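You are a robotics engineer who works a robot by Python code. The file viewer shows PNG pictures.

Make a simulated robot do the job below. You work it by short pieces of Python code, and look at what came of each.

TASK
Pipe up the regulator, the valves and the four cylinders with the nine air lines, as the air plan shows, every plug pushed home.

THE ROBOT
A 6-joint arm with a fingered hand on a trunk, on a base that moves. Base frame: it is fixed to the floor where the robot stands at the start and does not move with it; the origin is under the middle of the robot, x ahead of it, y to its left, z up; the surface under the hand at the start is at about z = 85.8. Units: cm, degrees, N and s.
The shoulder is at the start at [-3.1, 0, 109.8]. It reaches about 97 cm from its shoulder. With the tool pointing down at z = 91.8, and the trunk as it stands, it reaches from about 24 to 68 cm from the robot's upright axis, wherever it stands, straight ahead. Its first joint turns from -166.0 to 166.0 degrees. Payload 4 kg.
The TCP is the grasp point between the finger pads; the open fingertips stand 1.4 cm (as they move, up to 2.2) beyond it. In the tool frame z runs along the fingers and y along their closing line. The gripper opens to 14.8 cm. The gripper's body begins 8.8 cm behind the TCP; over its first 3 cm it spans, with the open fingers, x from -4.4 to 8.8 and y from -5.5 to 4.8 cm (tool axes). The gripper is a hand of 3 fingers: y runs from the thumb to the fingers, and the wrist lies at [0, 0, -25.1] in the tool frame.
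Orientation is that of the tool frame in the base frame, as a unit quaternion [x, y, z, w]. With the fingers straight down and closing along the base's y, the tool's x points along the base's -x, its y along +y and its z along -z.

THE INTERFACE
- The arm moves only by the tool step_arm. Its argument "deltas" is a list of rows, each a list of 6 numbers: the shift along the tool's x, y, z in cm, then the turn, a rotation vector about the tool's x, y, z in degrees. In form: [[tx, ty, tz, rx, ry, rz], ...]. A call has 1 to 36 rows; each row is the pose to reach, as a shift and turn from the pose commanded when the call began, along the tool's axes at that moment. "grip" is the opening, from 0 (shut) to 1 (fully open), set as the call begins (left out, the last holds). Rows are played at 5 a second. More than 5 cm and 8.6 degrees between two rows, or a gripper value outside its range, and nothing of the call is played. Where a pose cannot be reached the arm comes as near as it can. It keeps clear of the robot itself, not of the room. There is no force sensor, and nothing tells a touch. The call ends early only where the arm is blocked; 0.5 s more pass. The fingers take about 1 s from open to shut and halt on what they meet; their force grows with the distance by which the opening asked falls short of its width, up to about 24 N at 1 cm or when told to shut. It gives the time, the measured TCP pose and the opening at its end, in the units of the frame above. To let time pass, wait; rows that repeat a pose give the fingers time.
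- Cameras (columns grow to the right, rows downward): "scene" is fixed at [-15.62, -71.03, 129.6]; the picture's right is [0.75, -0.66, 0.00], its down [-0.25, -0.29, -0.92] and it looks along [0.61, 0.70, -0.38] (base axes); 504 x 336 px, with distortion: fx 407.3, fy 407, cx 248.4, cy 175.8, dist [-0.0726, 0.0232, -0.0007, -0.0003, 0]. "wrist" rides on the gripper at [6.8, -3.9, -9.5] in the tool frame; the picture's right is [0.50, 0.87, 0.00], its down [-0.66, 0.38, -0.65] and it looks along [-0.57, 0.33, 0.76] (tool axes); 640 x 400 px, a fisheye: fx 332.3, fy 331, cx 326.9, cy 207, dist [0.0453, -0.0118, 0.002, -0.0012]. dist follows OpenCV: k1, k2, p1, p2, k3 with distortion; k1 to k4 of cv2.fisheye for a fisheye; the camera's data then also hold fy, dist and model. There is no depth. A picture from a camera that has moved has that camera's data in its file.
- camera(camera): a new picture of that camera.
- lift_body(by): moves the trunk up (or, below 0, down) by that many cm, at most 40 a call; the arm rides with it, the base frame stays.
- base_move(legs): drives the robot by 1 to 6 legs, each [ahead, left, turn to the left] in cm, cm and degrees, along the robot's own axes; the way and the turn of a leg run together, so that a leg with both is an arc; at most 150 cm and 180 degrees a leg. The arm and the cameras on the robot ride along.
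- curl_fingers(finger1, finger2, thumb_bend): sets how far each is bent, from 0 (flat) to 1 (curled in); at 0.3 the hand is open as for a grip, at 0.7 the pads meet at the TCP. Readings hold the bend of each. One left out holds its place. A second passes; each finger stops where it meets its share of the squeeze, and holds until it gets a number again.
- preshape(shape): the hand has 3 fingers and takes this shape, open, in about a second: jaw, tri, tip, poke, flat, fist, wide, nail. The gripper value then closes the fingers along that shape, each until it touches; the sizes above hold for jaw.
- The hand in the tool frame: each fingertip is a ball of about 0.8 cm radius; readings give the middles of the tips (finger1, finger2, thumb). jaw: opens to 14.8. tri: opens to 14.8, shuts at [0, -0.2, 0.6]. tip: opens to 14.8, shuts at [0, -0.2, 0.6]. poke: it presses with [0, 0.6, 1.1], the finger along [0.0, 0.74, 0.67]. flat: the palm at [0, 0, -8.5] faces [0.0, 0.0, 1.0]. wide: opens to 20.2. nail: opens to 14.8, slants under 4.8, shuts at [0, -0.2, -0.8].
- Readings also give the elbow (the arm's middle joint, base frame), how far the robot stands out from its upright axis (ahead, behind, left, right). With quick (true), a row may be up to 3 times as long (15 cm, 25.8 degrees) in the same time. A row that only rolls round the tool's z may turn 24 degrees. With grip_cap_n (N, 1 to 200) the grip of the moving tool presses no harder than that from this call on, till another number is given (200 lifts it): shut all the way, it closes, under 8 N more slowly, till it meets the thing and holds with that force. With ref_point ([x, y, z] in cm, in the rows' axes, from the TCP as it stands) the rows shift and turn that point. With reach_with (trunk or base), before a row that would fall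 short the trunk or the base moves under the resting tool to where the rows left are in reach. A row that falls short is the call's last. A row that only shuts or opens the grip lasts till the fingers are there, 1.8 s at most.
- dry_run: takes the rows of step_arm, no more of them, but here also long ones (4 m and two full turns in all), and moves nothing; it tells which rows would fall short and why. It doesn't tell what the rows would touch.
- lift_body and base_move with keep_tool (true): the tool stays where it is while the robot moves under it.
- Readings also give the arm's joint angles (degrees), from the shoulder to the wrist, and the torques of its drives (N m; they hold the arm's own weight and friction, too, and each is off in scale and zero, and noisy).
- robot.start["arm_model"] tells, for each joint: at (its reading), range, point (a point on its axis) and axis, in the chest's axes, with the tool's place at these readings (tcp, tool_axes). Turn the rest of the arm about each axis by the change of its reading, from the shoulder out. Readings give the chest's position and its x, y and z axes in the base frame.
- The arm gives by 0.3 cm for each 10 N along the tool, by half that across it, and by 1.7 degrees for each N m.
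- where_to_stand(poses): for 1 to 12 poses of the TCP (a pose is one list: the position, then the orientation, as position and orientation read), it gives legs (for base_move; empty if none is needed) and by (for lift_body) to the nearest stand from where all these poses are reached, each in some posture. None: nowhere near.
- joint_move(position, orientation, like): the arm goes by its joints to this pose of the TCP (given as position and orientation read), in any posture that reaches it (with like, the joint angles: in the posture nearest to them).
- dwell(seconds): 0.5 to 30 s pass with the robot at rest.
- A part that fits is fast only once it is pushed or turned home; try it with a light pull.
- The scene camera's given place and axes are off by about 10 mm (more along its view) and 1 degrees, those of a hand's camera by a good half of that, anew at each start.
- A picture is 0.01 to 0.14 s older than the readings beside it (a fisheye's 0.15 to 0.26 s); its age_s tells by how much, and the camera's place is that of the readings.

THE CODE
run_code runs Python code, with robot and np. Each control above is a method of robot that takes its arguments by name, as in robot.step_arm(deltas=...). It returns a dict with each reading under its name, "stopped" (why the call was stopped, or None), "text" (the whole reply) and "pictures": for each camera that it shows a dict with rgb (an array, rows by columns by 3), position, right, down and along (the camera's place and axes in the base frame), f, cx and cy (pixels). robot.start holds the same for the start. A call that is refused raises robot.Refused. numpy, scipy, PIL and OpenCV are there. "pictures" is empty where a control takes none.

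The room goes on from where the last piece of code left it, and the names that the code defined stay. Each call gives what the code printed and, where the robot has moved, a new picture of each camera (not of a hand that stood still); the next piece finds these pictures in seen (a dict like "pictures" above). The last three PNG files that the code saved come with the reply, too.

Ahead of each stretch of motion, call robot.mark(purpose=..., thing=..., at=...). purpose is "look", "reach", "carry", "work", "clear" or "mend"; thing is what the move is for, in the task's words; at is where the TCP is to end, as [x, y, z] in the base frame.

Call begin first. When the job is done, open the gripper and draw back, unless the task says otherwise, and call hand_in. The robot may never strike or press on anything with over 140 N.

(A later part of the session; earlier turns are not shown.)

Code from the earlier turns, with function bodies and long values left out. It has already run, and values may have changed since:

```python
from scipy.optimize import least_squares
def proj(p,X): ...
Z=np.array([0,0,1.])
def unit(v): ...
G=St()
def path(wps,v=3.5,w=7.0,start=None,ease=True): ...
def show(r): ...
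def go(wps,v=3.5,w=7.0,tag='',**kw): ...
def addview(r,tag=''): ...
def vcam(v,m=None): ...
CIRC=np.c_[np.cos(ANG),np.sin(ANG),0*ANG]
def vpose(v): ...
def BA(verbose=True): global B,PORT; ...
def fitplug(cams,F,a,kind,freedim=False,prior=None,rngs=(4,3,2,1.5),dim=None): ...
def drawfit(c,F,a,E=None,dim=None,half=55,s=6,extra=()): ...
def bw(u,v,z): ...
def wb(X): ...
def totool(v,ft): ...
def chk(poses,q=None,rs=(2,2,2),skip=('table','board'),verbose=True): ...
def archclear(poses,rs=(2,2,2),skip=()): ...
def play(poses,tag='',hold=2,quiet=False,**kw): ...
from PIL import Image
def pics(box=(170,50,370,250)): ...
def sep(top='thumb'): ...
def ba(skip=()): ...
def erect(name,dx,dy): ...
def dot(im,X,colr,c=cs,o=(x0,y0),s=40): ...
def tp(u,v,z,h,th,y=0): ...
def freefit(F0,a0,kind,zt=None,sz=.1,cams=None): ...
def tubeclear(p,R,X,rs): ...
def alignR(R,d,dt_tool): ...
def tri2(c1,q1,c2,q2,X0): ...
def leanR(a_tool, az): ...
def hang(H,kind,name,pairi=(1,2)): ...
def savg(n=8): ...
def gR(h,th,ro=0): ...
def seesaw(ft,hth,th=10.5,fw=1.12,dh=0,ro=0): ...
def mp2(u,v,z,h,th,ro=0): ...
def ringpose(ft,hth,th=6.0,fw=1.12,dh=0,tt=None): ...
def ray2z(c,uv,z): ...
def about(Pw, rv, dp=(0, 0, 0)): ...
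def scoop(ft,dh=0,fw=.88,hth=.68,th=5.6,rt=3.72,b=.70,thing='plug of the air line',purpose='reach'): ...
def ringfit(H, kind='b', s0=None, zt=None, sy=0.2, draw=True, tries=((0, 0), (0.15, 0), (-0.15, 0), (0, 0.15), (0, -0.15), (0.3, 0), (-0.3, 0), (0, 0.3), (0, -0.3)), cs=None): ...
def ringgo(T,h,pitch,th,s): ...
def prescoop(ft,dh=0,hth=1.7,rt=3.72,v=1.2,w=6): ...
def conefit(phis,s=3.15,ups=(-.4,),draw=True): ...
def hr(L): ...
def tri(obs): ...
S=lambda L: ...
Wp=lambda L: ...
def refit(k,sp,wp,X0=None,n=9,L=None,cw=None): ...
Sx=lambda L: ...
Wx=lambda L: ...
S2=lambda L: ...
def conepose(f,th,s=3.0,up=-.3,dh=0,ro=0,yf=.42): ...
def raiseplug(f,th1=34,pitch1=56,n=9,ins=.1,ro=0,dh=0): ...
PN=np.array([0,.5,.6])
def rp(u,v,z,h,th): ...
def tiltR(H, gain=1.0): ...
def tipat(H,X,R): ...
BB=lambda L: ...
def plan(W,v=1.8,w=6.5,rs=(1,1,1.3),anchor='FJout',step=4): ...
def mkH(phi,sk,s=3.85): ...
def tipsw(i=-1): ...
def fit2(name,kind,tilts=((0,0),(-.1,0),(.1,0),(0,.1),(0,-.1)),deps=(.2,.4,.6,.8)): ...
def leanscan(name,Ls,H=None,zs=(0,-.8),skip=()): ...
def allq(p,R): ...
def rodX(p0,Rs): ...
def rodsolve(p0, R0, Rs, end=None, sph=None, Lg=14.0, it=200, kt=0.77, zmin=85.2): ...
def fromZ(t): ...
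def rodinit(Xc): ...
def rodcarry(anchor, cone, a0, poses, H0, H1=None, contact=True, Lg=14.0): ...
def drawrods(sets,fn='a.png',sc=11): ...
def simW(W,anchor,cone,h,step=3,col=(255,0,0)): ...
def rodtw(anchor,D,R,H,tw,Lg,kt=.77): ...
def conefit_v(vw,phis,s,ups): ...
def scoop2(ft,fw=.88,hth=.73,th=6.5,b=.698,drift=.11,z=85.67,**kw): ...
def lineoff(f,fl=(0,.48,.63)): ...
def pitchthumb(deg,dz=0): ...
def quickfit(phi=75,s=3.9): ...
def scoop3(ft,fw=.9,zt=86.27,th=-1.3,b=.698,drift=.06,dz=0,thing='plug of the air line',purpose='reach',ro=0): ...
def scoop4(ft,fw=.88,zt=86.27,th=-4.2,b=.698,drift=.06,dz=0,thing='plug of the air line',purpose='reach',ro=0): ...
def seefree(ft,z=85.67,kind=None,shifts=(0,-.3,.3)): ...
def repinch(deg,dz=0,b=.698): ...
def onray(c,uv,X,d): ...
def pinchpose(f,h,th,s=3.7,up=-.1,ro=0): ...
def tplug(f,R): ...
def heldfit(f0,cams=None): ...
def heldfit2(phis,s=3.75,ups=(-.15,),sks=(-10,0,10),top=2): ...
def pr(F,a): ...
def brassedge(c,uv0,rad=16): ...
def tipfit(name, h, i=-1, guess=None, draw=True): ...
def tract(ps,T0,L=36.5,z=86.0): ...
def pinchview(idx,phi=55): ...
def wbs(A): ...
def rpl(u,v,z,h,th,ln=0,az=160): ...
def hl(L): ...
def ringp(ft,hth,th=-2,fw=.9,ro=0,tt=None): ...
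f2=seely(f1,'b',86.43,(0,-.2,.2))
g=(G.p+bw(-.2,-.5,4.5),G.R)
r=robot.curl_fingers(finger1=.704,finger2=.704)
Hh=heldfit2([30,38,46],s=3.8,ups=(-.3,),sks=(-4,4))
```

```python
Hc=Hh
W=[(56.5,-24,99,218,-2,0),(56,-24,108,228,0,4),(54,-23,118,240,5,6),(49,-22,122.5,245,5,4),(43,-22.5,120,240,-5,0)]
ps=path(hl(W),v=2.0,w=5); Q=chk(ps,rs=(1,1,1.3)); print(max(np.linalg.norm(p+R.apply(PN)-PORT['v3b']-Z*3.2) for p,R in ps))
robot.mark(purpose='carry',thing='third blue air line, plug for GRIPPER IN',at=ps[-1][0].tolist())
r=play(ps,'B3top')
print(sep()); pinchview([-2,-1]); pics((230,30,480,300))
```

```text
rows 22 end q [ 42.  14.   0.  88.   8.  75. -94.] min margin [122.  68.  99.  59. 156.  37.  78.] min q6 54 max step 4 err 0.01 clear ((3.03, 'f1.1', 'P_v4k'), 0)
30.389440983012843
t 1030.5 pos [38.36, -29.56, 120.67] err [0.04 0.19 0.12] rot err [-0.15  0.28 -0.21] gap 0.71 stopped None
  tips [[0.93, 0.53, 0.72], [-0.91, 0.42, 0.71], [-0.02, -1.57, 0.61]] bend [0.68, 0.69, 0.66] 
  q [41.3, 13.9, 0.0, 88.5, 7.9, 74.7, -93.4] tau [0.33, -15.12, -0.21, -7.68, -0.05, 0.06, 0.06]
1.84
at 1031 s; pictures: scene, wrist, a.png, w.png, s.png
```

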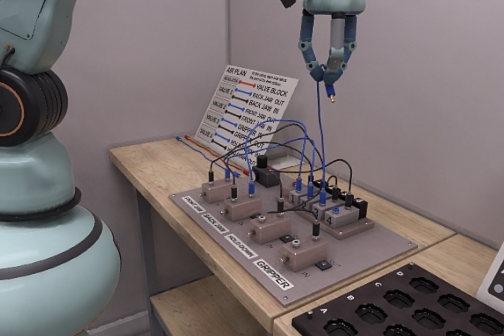

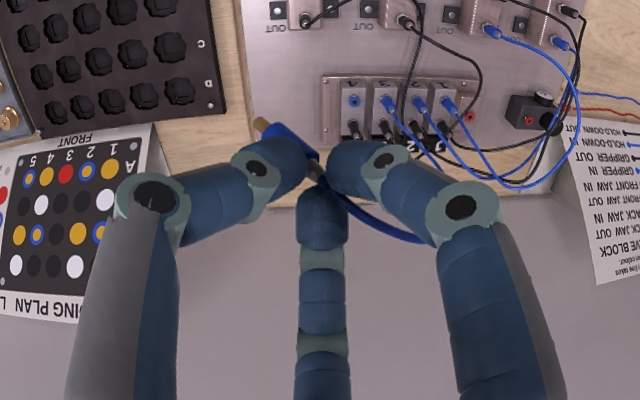

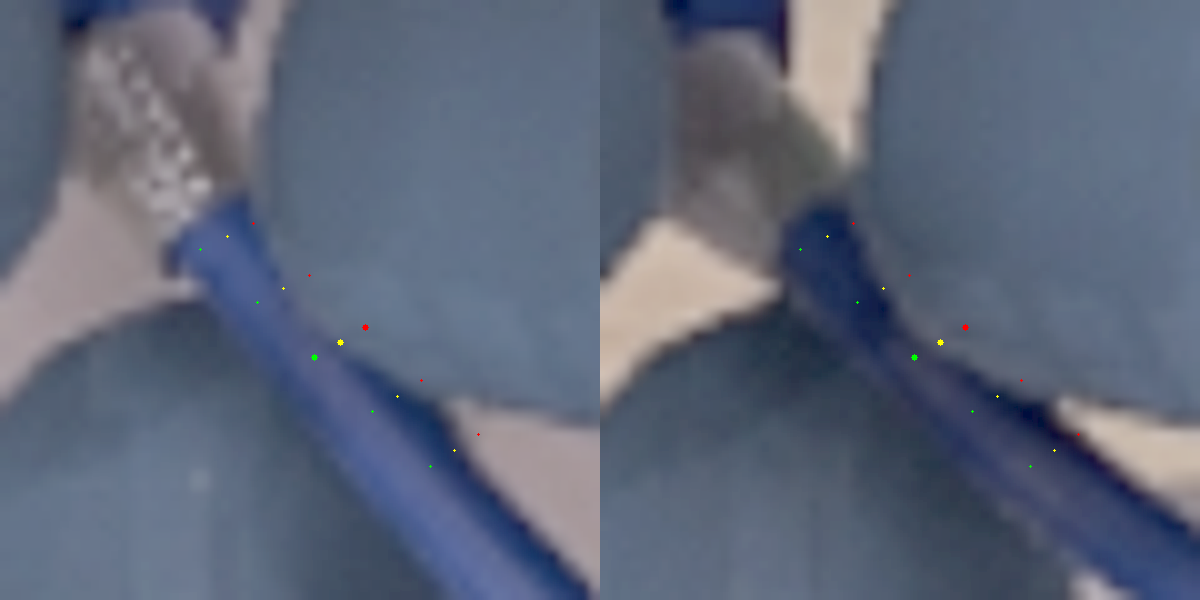

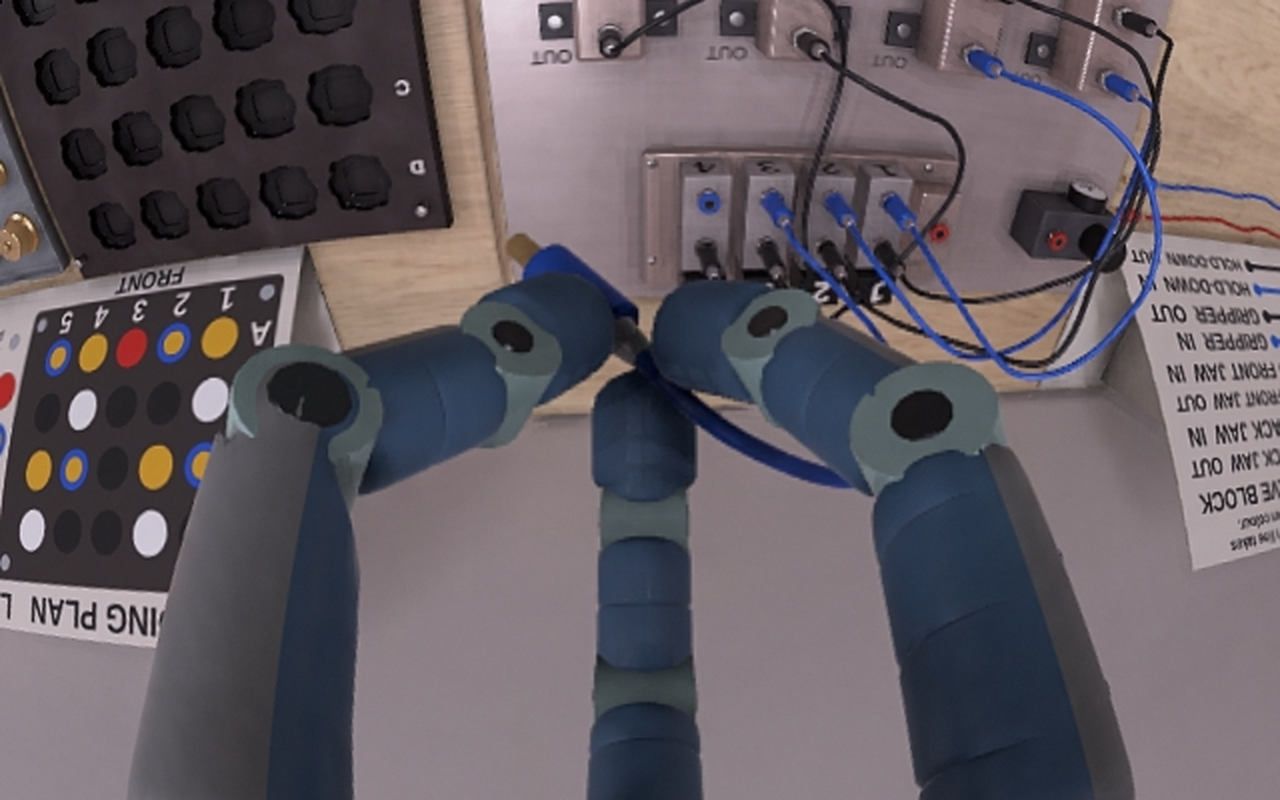

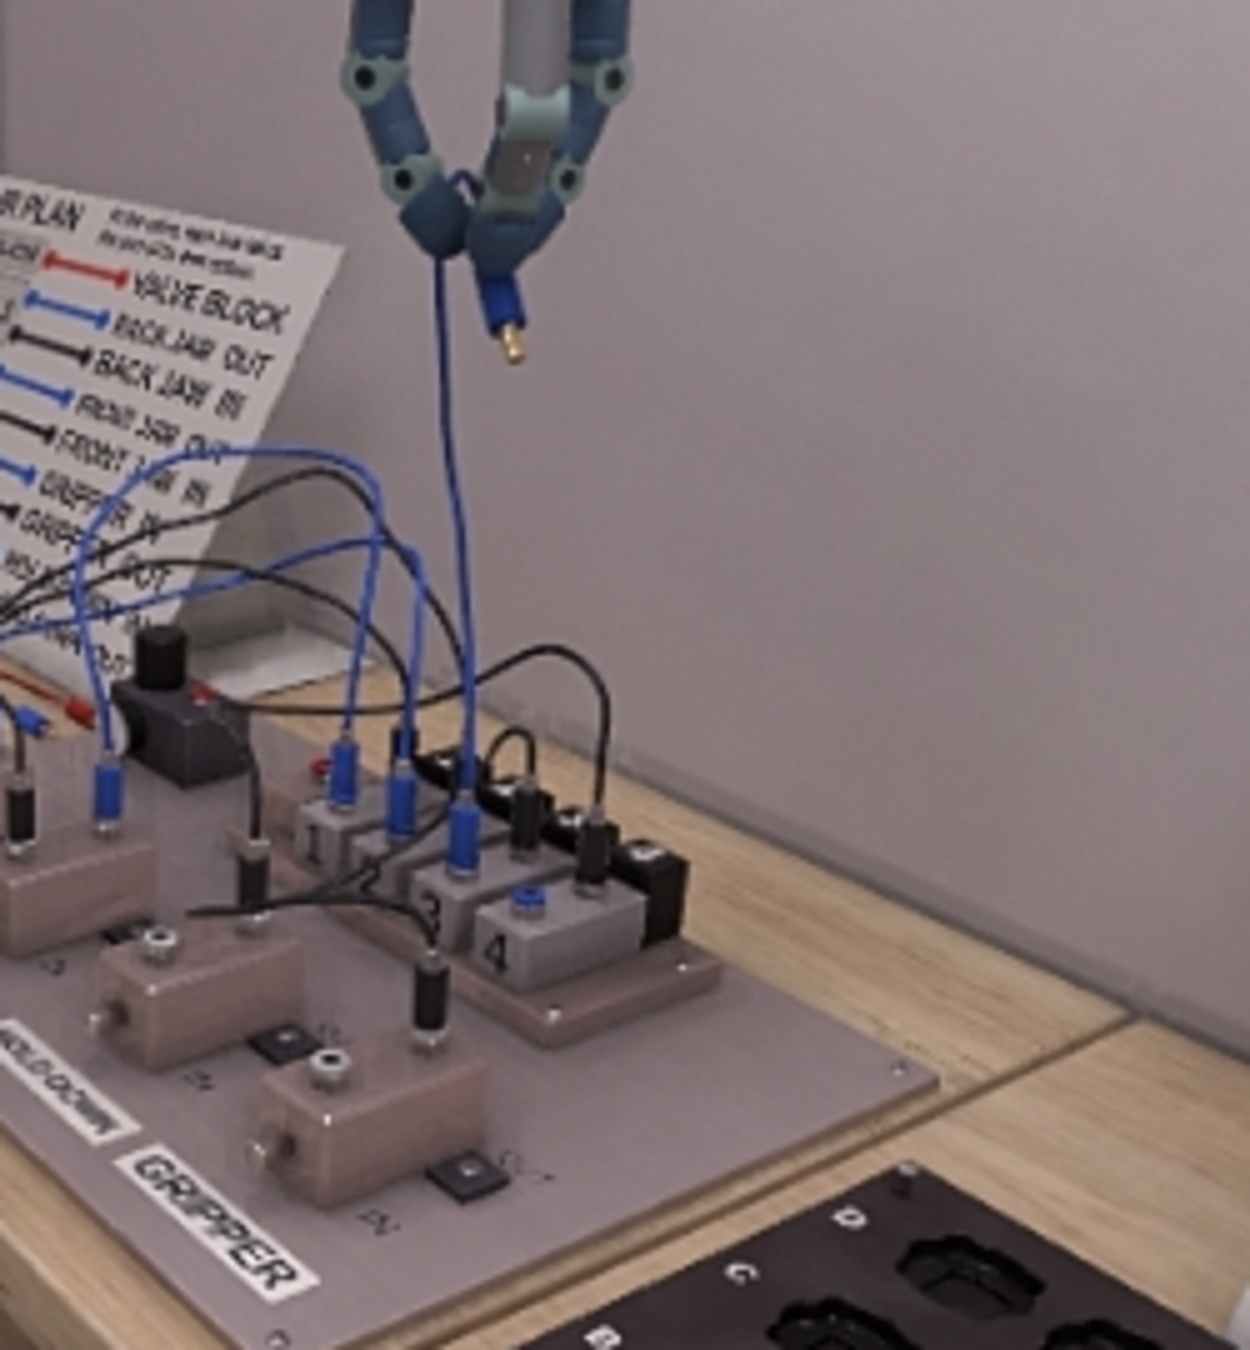

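```python
W=[(39.5,-23.5,111,232,-22,0),(38,-22.8,101,224,-43,0)]
ps=path(hl(W),v=2.0,w=5); Q=chk(ps,rs=(1,1,1.3))
robot.mark(purpose='carry',thing='third blue air line, plug for GRIPPER IN',at=ps[-1][0].tolist())
r=play(ps,'B3hov2')
print(sep()); pinchview([-2,-1]); Image.open('a.png').save('b.png')
Hh=heldfit2([38,46],s=3.8,ups=(-.3,),sks=(-8,0,8))
ba(); H=hang(Hh,'b','GRin',pairi=(0,1))
pics((200,80,400,280))
```

```text
rows 12 end q [  63.   29.    0.  118.   59.   58. -143.] min margin [101.  89.  99.  29. 105.  42.  29.] min q6 57 max step 6 err 0.00 clear ((6.94, 'th.2', 'P_GRout'), 11)
t 1033.6 pos [33.07, -29.04, 101.03] err [ 0.02  0.19 -0.07] rot err [ 0.01 -0.03 -0.34] gap 0.67 stopped None
  tips [[0.93, 0.53, 0.72], [-0.91, 0.42, 0.71], [-0.03, -1.53, 0.5]] bend [0.68, 0.69, 0.66] 
  q [63.5, 28.4, 0.0, 118.4, 59.1, 57.4, -143.0] tau [0.94, -17.05, -0.15, -4.44, 0.31, 0.47, 0.09]
1.84
phi 43.6 skew -10.0 | along -3.87 up -0.01 side 0.05 n [36] rms 0.34
phi 43.6 skew -10.0 | along -3.86 up -0.02 side 0.05 n [36] rms 0.34
tip-port [-0.09 -0.68  5.19] axis [-0.01 -0.16 -0.99] [27, 22] 0.41 along 3.72 tool [-0.11 -0.76  0.64]
at 1035 s; pictures: scene, wrist, a.png, w.png, s.png
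```

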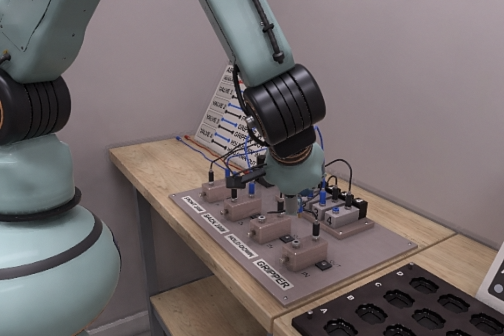

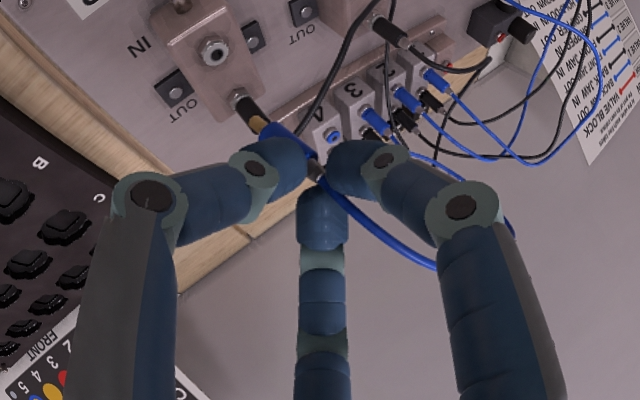

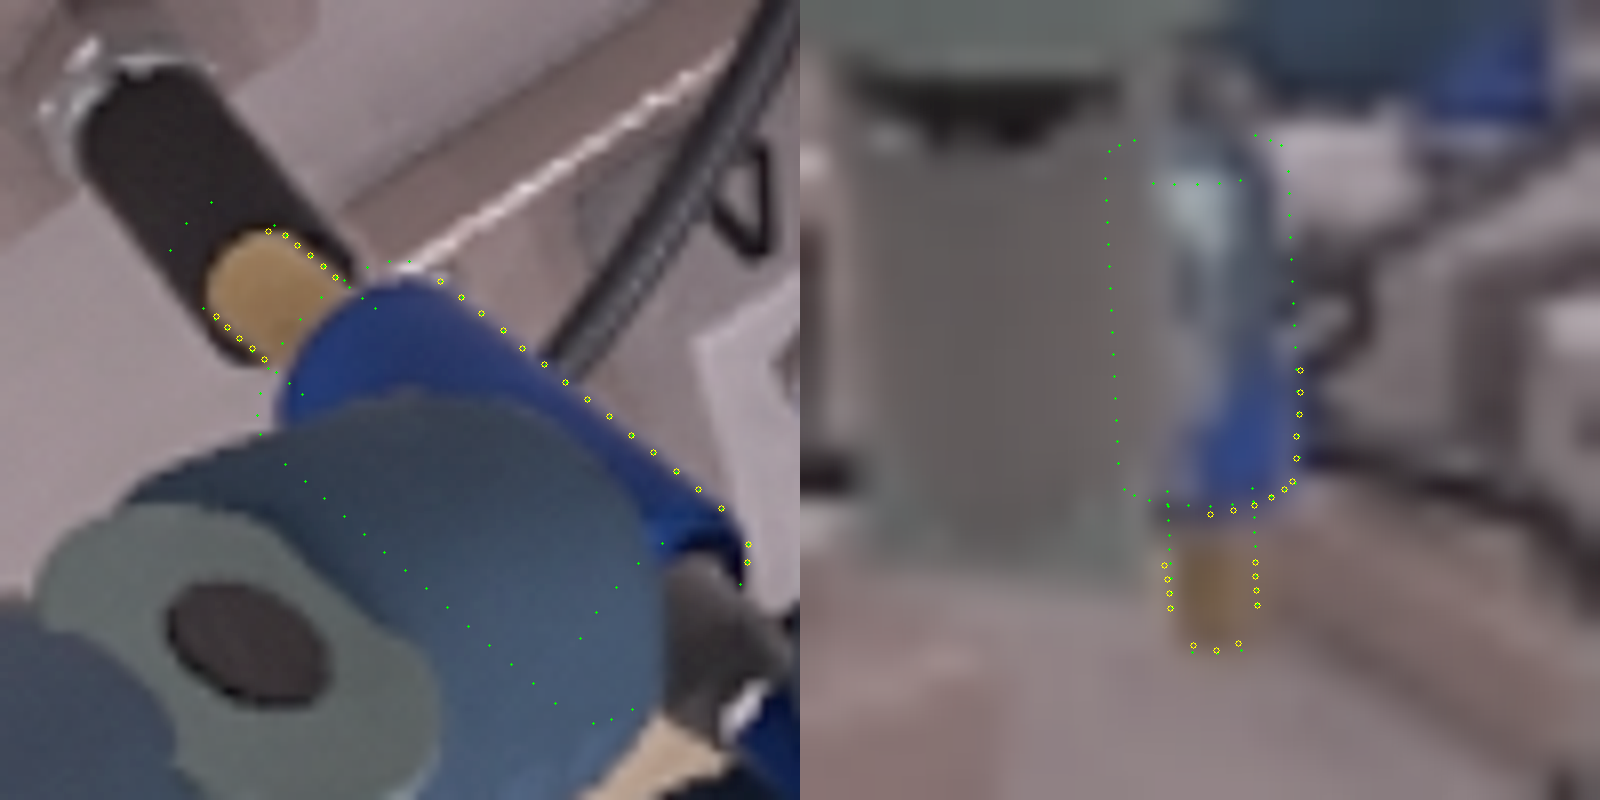

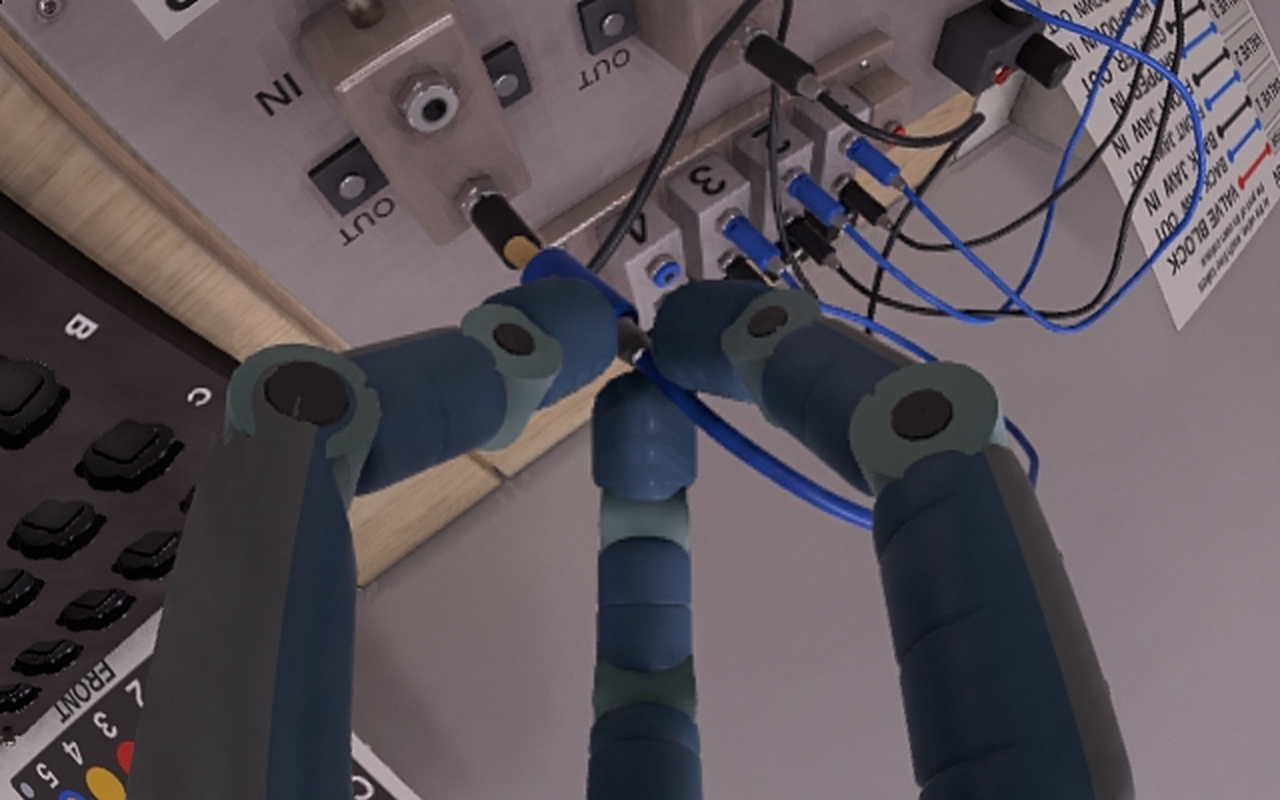

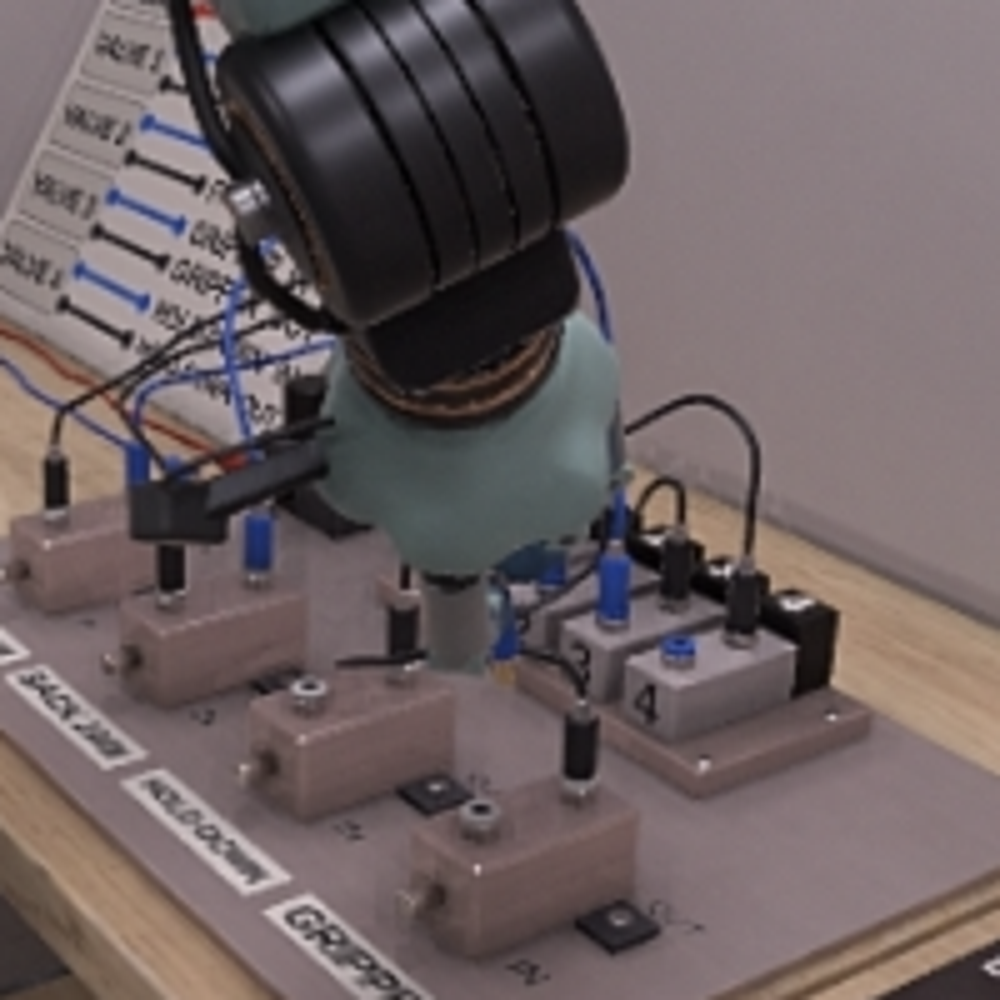

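```python
def hang2(H,kind,name):
    vw=G.views[-1]; c=vcam(vw); p,R=vpose(vw); cs=savg(16); tps=np.array(vw['tips']); PM=p+R.apply(tps[:2].mean(0)); res=[]
    def pr(F,a):
        d=PM-F; return np.repeat((d-a*(d@a))/.3,2)
    a0=R.apply(H['a']); F0=p+R.apply(H['F']); ray=unit(F0-c['position'])
    for dr in (0,-.2,.2,-.4):
        for ds in (0,-.12):
            f=fitplug([c,cs],F0+ray*dr+a0*ds,a0,kind,prior=pr,rngs=(3,2,1.5)); res.append(((f['n'][0]+f['n'][1]*.5)**1.3/(.5+f['rms']),f))
    res.sort(key=lambda x:-x[0])
    for sc,q in res[:3]: print('%.0f tip-port'%sc,wb(q['F']+q['a']*1.2-PORT[name]),'axis',wb(q['a']),q['n'],'%.2f'%q['rms'],'along %.2f'%((q['F']-PM)@q['a']))
    q=res[0][1]; ex=[PORT[name]+CIRC[j]*.3 for j in range(0,36,4)]
    Image.fromarray(np.hstack([drawfit(c,q['F'],q['a'],q['E'][0],None,50,8,extra=ex),drawfit(cs,q['F'],q['a'],q['E'][1],None,16,25,extra=ex)])).save('a.png'); return totool(vw,q)
H=hang2(Hh,'b','GRin')
```

```text
139 tip-port [ 0.44 -0.56  5.13] axis [ 0.13 -0.13 -0.98] [34, 6] 0.28 along 3.77
136 tip-port [ 0.4  -0.56  5.17] axis [ 0.13 -0.13 -0.98] [34, 6] 0.31 along 3.74
132 tip-port [ 0.38 -0.56  5.18] axis [ 0.14 -0.12 -0.98] [34, 7] 0.34 along 3.72
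at 1035 s; pictures: a.png
```

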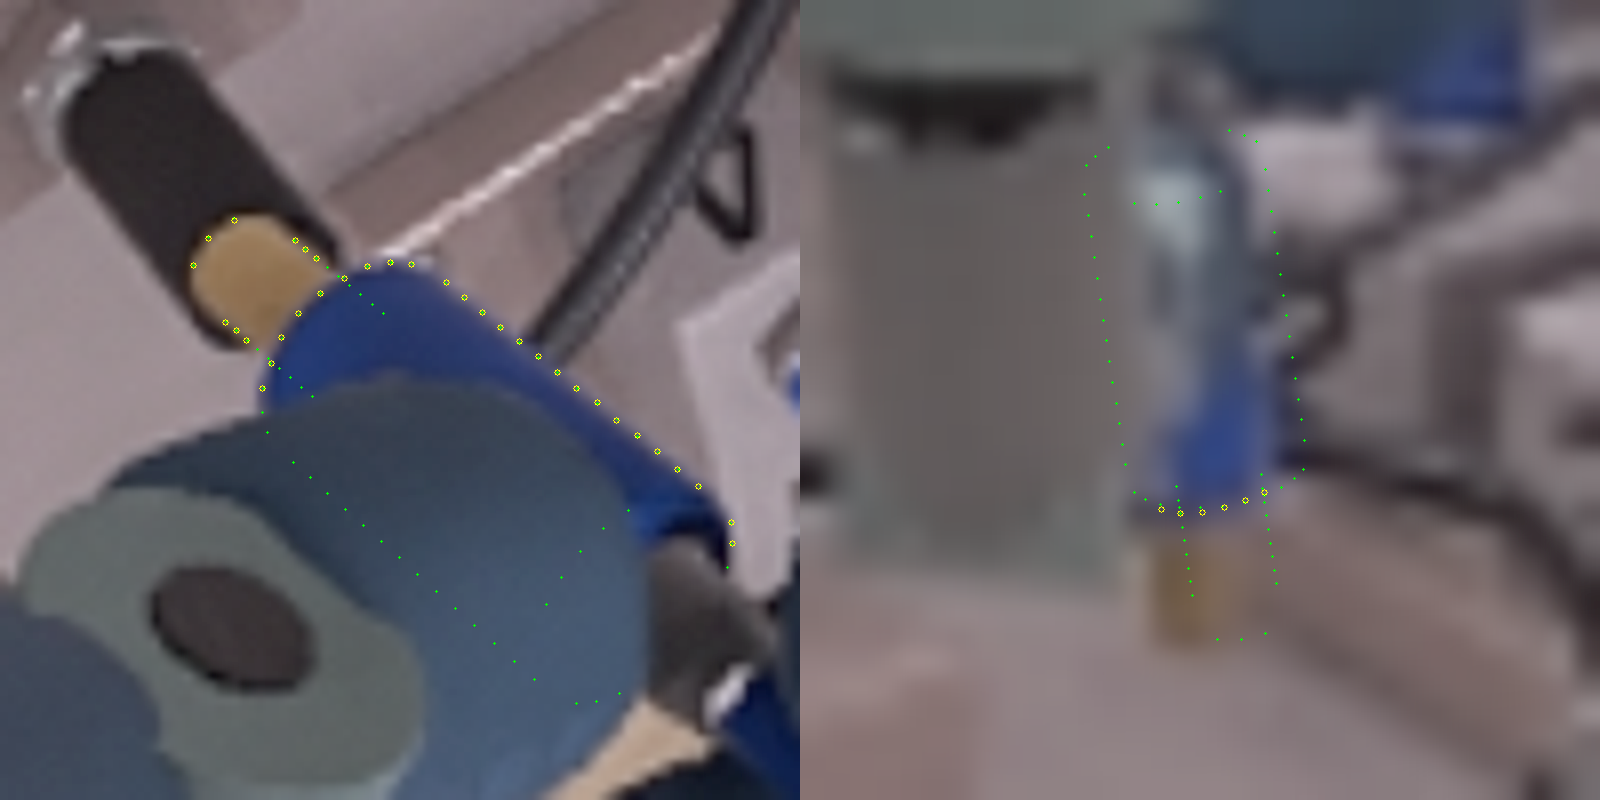

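```python
P=PORT['GRin']; a_=unit(bw(.09,-.14,-.99)); H=totool(G.views[-1],dict(F=P+bw(.3,-.58,5.2)-a_*1.2,a=a_))
R1=tiltR(H,1.0); g=tipat(H,P+Z*1.1,R1)
ps=path([g],v=1.2,w=4); Q=chk(ps,rs=(1,1,1.3)); print(archclear(ps,rs=(1,1,1.3))[:3])
robot.mark(purpose='carry',thing='third blue air line, plug into GRIPPER IN',at=ps[-1][0].tolist())
r=play(ps,'B3p1'); rfree=r
ba(['GRin'])
Hh=heldfit2([38,46],s=3.8,ups=(-.2,),sks=(-10,0))
H=hang2(Hh,'b','GRin')
fl=tipsw()[:2].mean(0)-P; print(wb(fl))
for h in (1.0,1.2): tipfit('GRin',h,guess=H)
```

```text
rows 5 end q [  63.   38.    0.  111.   56.   62. -136.] min margin [101.  80.  99.  30. 106.  53.  30.] min q6 58 max step 2 err 0.01 clear ((3.67, 'f2.2', 'P_GRout'), 4)
[(2.5, 'f2.2', 'K3', 4), (11.2, 'f1.2', 'K4', 4), (20.5, 'f1.1', 'K1', 4)]
t 1036.3 pos [33.13, -29.38, 97.07] err [-0.05  0.    0.05] rot err [ 0.12  0.36 -0.28] gap 0.75 stopped None
  tips [[0.93, 0.53, 0.72], [-0.91, 0.42, 0.71], [-0.03, -1.61, 0.6]] bend [0.68, 0.69, 0.66] 
  q [63.1, 37.5, 0.0, 111.7, 55.5, 61.7, -136.2] tau [1.33, -19.33, 0.16, -3.79, 0.31, 0.5, 0.03]
phi 44.3 skew -7.8 | along -3.92 up 0.01 side 0.03 n [37] rms 0.26
phi 44.3 skew -7.8 | along -3.93 up 0.01 side 0.03 n [37] rms 0.27
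149 tip-port [0.02 0.08 0.98] axis [-0.01  0.03 -1.  ] [37, 0] 0.23 along 3.87
149 tip-port [0.02 0.08 0.98] axis [-0.01  0.03 -1.  ] [37, 0] 0.23 along 3.87
148 tip-port [0.03 0.08 0.98] axis [-0.01  0.03 -1.  ] [37, 0] 0.24 along 3.87
[ 0.17 -0.07  6.05]
tip-port [-0.02  0.07  1.  ] 17 rms 0.25 f-line [ 0.17 -0.07  6.05]
tip-port [-0.22  0.02  1.2 ] 17 rms 0.25 f-line [ 0.17 -0.07  6.05]
at 1036 s; pictures: scene, wrist, a.png, b.png
```

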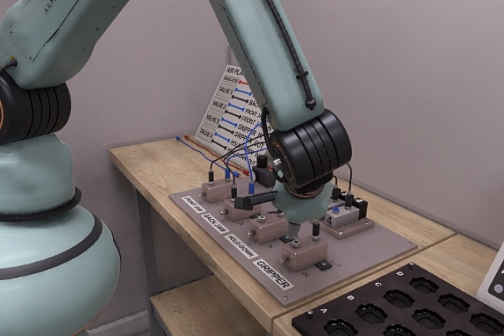

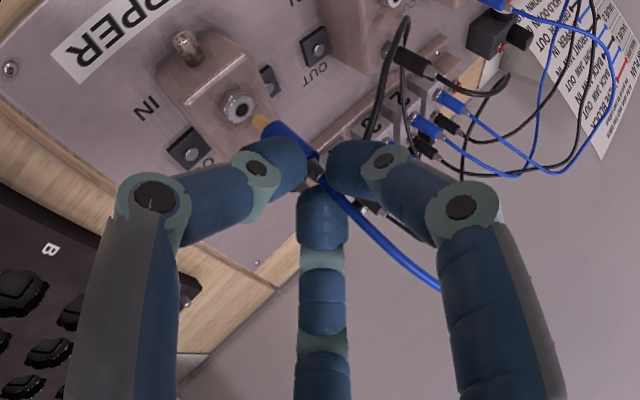

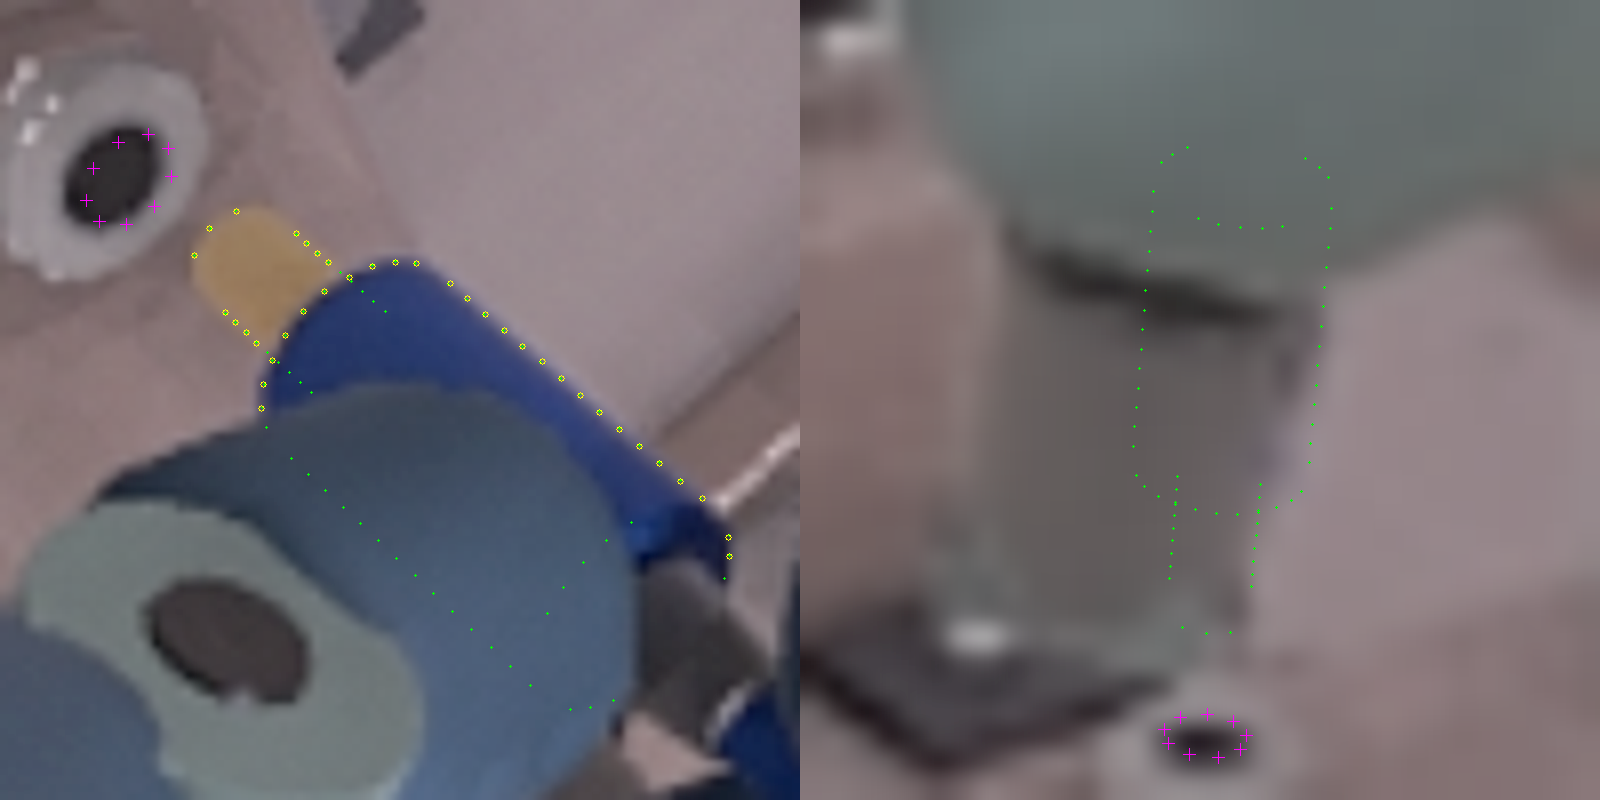

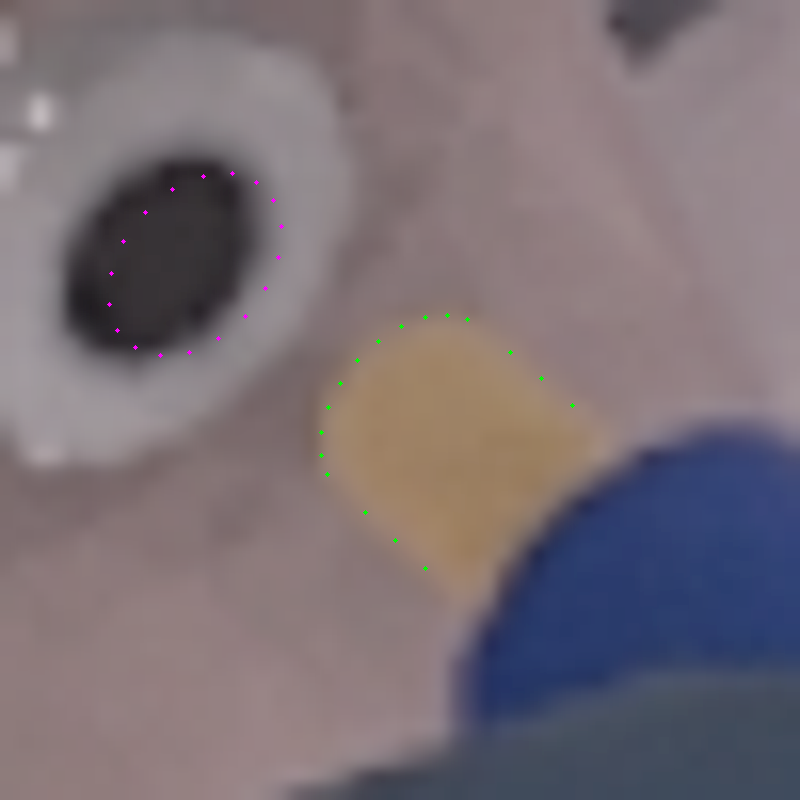

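```python
print(ba())
P=PORT['GRin']
H=hang2(Hh,'b','GRin')
fl=tipsw()[:2].mean(0)-P; print(wb(fl))
for h in (1.0,1.2): tipfit('GRin',h,guess=H)
```

```text
[[[150 131 134]
  [152 133 136]
  [153 135 137]
  ...
  [  0   0   0]
  [  0   0   0]
  [  0   0   0]]

 [[150 132 134]
  [152 133 136]
  [153 135 137]
  ...
  [  0   0   0]
  [  0   0   0]
  [  0   0   0]]

 [[150 132 135]
  [152 133 136]
  [153 134 137]
  ...
  [  0   0   0]
  [  0   0   0]
  [  0   0   0]]

 ...

 [[134 116 119]
  [134 116 119]
  [134 116 119]
  ...
  [  0   0   0]
  [  0   0   0]
  [  0   0   0]]

 [[134 116 120]
  [134 116 119]
  [134 116 119]
  ...
  [  0   0   0]
  [  0   0   0]
  [  0   0   0]]

 [[135 116 120]
  [134 116 120]
  [134 116 119]
  ...
  [  0   0   0]
  [  0   0   0]
  [  0   0   0]]]
149 tip-port [0.07 0.14 1.04] axis [-0.01  0.03 -1.  ] [37, 0] 0.23 along 3.87
149 tip-port [0.07 0.14 1.04] axis [-0.01  0.03 -1.  ] [37, 0] 0.24 along 3.87
148 tip-port [0.07 0.14 1.04] axis [-0.01  0.03 -1.  ] [37, 0] 0.24 along 3.87
[ 0.22 -0.02  6.11]
tip-port [0.09 0.15 1.  ] 17 rms 0.22 f-line [ 0.22 -0.02  6.11]
tip-port [-0.12  0.09  1.2 ] 17 rms 0.24 f-line [ 0.22 -0.02  6.11]
at 1036 s; pictures: a.png, b.png
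```

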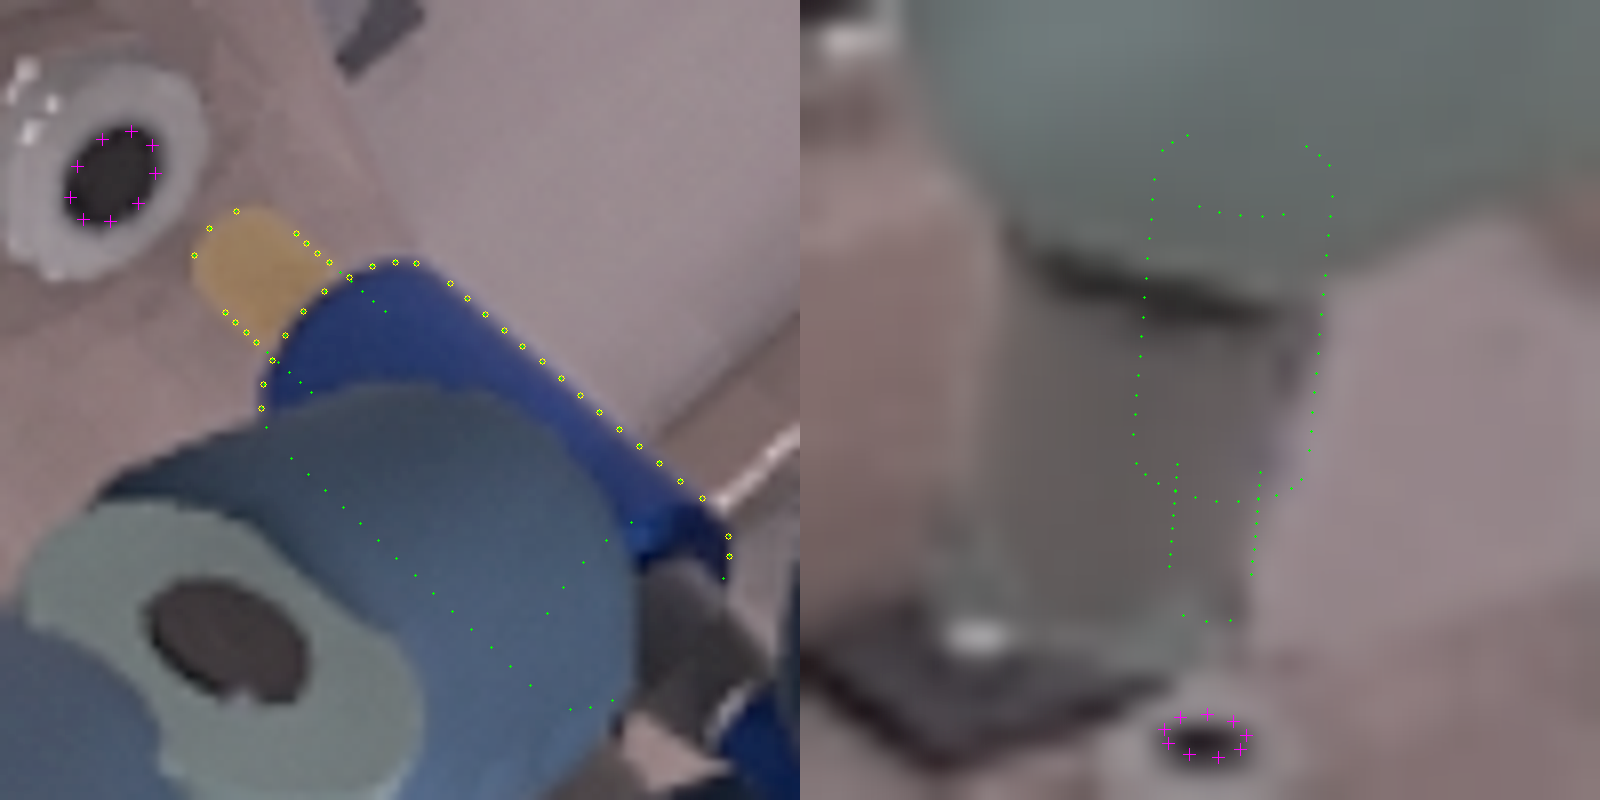

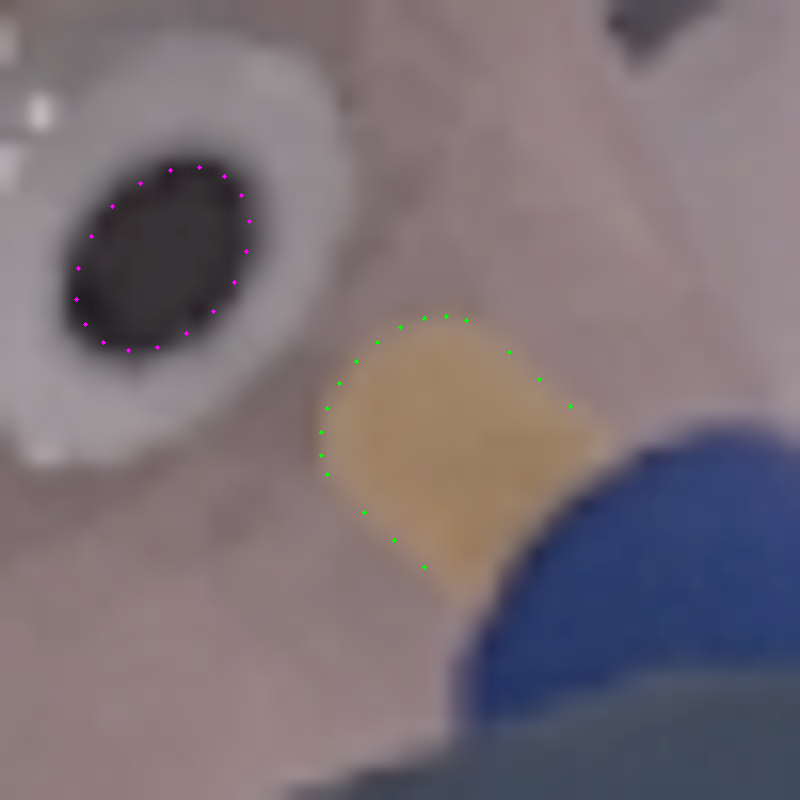

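```python
r=go([(G.p+bw(.07,-.11,-.85),G.R)],v=.5,tag='B3p03')
ba(['GRin'])
fl=tipsw()[:2].mean(0)-P; print(wb(fl))
for h in (.2,.4): tipfit('GRin',h,guess=H)
tipfit('GRin',fl[2]-4.95,guess=H)
Hh=heldfit2([38,46],s=3.8,ups=(-.2,),sks=(-10,0))
```

```text
t 1037.4 pos [33.11, -29.28, 96.39] err [-0.12  0.22  0.22] rot err [-0.08  0.29 -0.19] gap 0.75 stopped None
  tips [[0.93, 0.53, 0.72], [-0.91, 0.42, 0.71], [-0.03, -1.61, 0.6]] bend [0.68, 0.69, 0.66] 
  q [63.0, 38.5, 0.0, 111.7, 56.1, 61.1, -137.2] tau [1.35, -19.19, -0.32, -3.87, 0.26, 0.55, 0.1]
[0.15 0.08 5.31]
tip-port [0.02 0.24 0.2 ] 17 rms 0.23 f-line [0.15 0.08 5.31]
tip-port [-0.18  0.19  0.4 ] 17 rms 0.30 f-line [0.15 0.08 5.31]
tip-port [-0.14  0.2   0.36] 17 rms 0.29 f-line [0.15 0.08 5.31]
phi 44.6 skew -7.4 | along -3.89 up 0.00 side 0.03 n [37] rms 0.29
phi 44.6 skew -7.4 | along -3.89 up 0.00 side 0.04 n [37] rms 0.29
at 1037 s; pictures: scene, wrist, b.png, a.png
```

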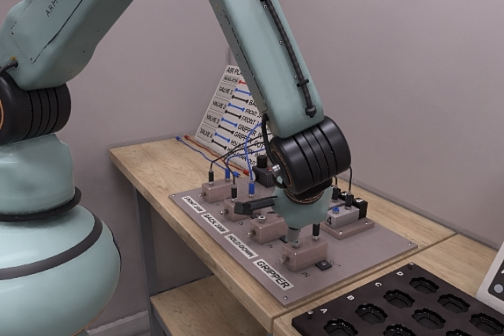

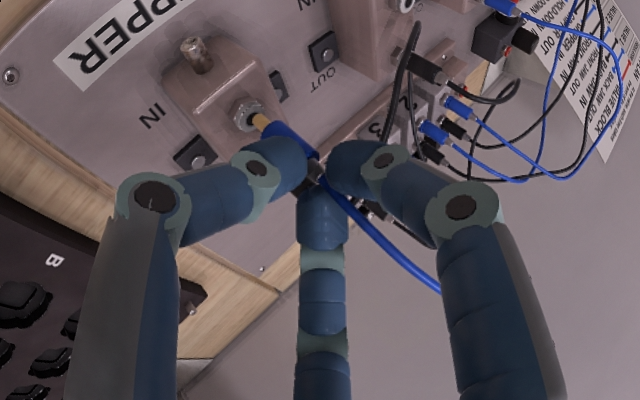

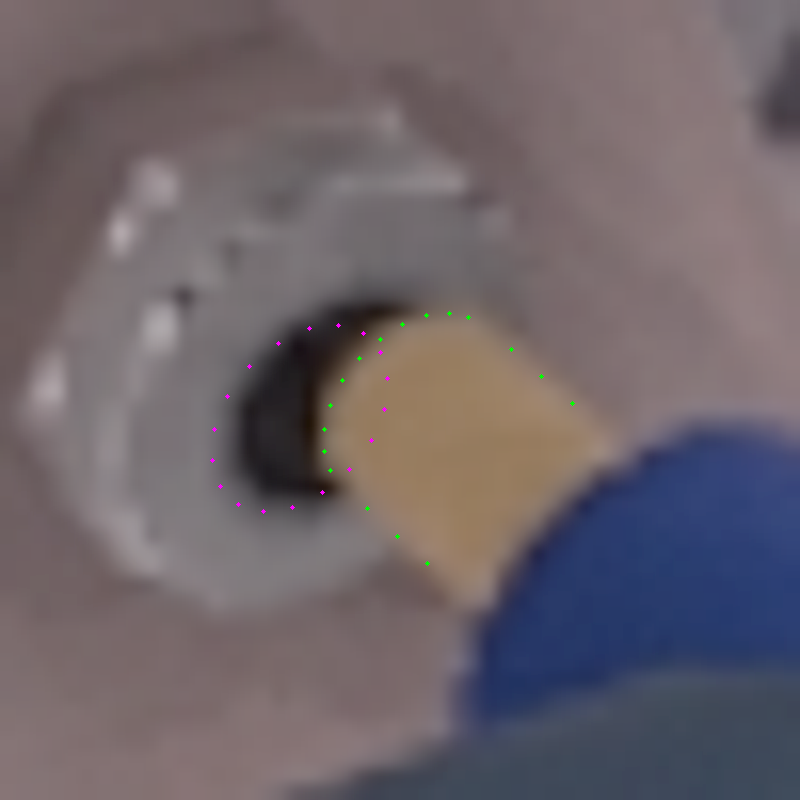

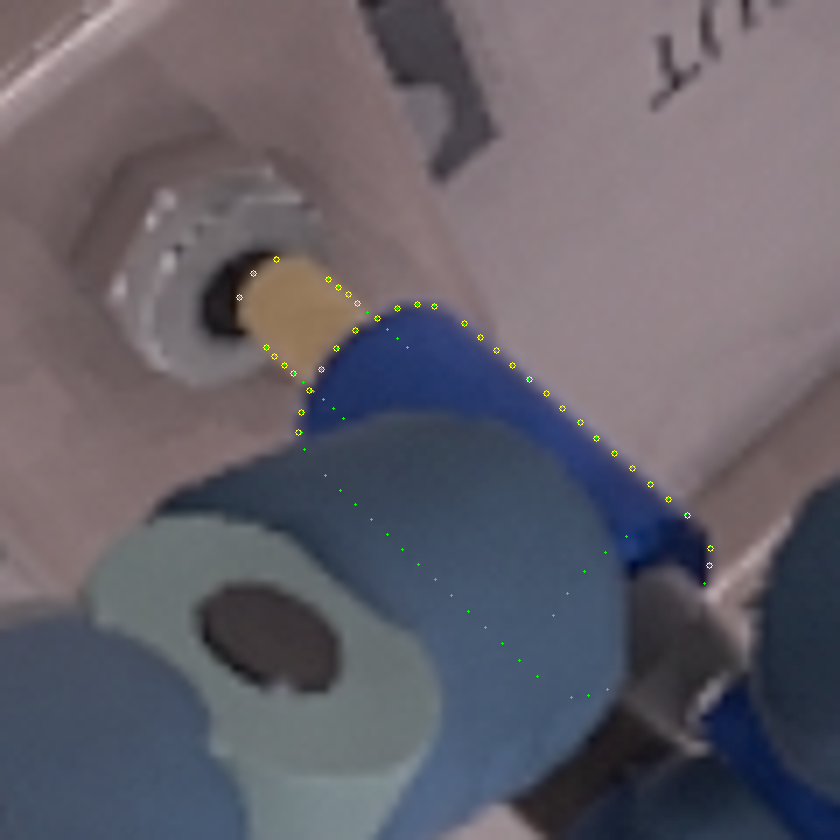

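```python
from scipy.ndimage import map_coordinates
def holeoff(name,rad=.335,i=-1):
    P=PORT[name]; c=vcam(G.views[i]); im=c['rgb'].astype(float); g=im.mean(2); br=im[...,0]-im[...,2]; x=np.zeros(2)
    for rng in (4,3,2):
        C=P+np.r_[x,0]; u=proj(c,C+CIRC*rad); u0=proj(c,C); d=u-u0; d/=np.linalg.norm(d,axis=1)[:,None]; E=[]; ts=np.arange(-rng,rng+.01,.25)
        for j in range(len(u)):
            q=u[j]+ts[:,None]*d[j]; v=map_coordinates(g,[q[:,1],q[:,0]],order=1); b=map_coordinates(br,[q[:,1],q[:,0]],order=1); gr=v[4:]-v[:-4]; k=gr.argmax()
            if gr[k]>10 and v[k]<70 and b[max(k-2,0):k+7].max()<18: E.append((j,q[k+2],d[j]))
        def f(y):
            uu=proj(c,P+np.r_[y,0]+CIRC*rad); return np.array([(uu[j]-e)@dd for j,e,dd in E])
        so=least_squares(f,x,loss='soft_l1',f_scale=.4); x=so.x
    o=np.r_[x,0]; print('hole off',wb(o),len(E),'rms %.2f'%np.sqrt(np.mean(so.fun**2))); return o
o=holeoff('GRin'); o2=holeoff('GRin',i=-2)
for h in (.25,.36,.45): print(wb(tipfit('GRin',h,guess=H,draw=False)-o))
```

```text
hole off [0.03 0.11 0.  ] 22 rms 0.27
hole off [-0.01 -0.    0.  ] 36 rms 0.34
tip-port [-0.03  0.23  0.25] 17 rms 0.22 f-line [0.15 0.08 5.31]
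[-0.06  0.12  0.25]
tip-port [-0.14  0.2   0.36] 17 rms 0.28 f-line [0.15 0.08 5.31]
[-0.17  0.09  0.36]
tip-port [-0.23  0.17  0.45] 17 rms 0.31 f-line [0.15 0.08 5.31]
[-0.27  0.06  0.45]
at 1037 s; pictures: none, as the robot has not moved
```

```python
r=go([(G.p+bw(.13,-.1,-.22),G.R)],v=.4,tag='B3p01')
ba(['GRin']); o=holeoff('GRin')
fl=tipsw()[:2].mean(0)-P; print(wb(fl-o))
print(wb(tipfit('GRin',fl[2]-4.95,guess=H)-o))
Hh=heldfit2([38,46],s=3.8,ups=(-.2,),sks=(-10,0))
```

```text
t 1038.1 pos [33.45, -29.51, 96.04] err [0.11 0.11 0.09] rot err [-0.08  0.29 -0.19] gap 0.75 stopped None
  tips [[0.93, 0.53, 0.72], [-0.91, 0.42, 0.71], [-0.03, -1.61, 0.6]] bend [0.68, 0.69, 0.66] 
  q [62.9, 39.0, 0.0, 111.2, 56.1, 61.1, -137.1] tau [1.3, -19.48, 0.02, -3.8, 0.38, 0.5, 0.0]
hole off [ 0.09 -0.03  0.  ] 19 rms 0.58
[ 0.33 -0.15  5.02]
tip-port [ 0.12 -0.06  0.07] 17 rms 0.23 f-line [ 0.42 -0.18  5.02]
[ 0.04 -0.02  0.07]
phi 44.7 skew -7.2 | along -3.89 up 0.00 side 0.03 n [37] rms 0.27
phi 44.7 skew -7.2 | along -3.89 up 0.00 side 0.03 n [37] rms 0.27
at 1038 s; pictures: scene, wrist, b.png, a.png
```

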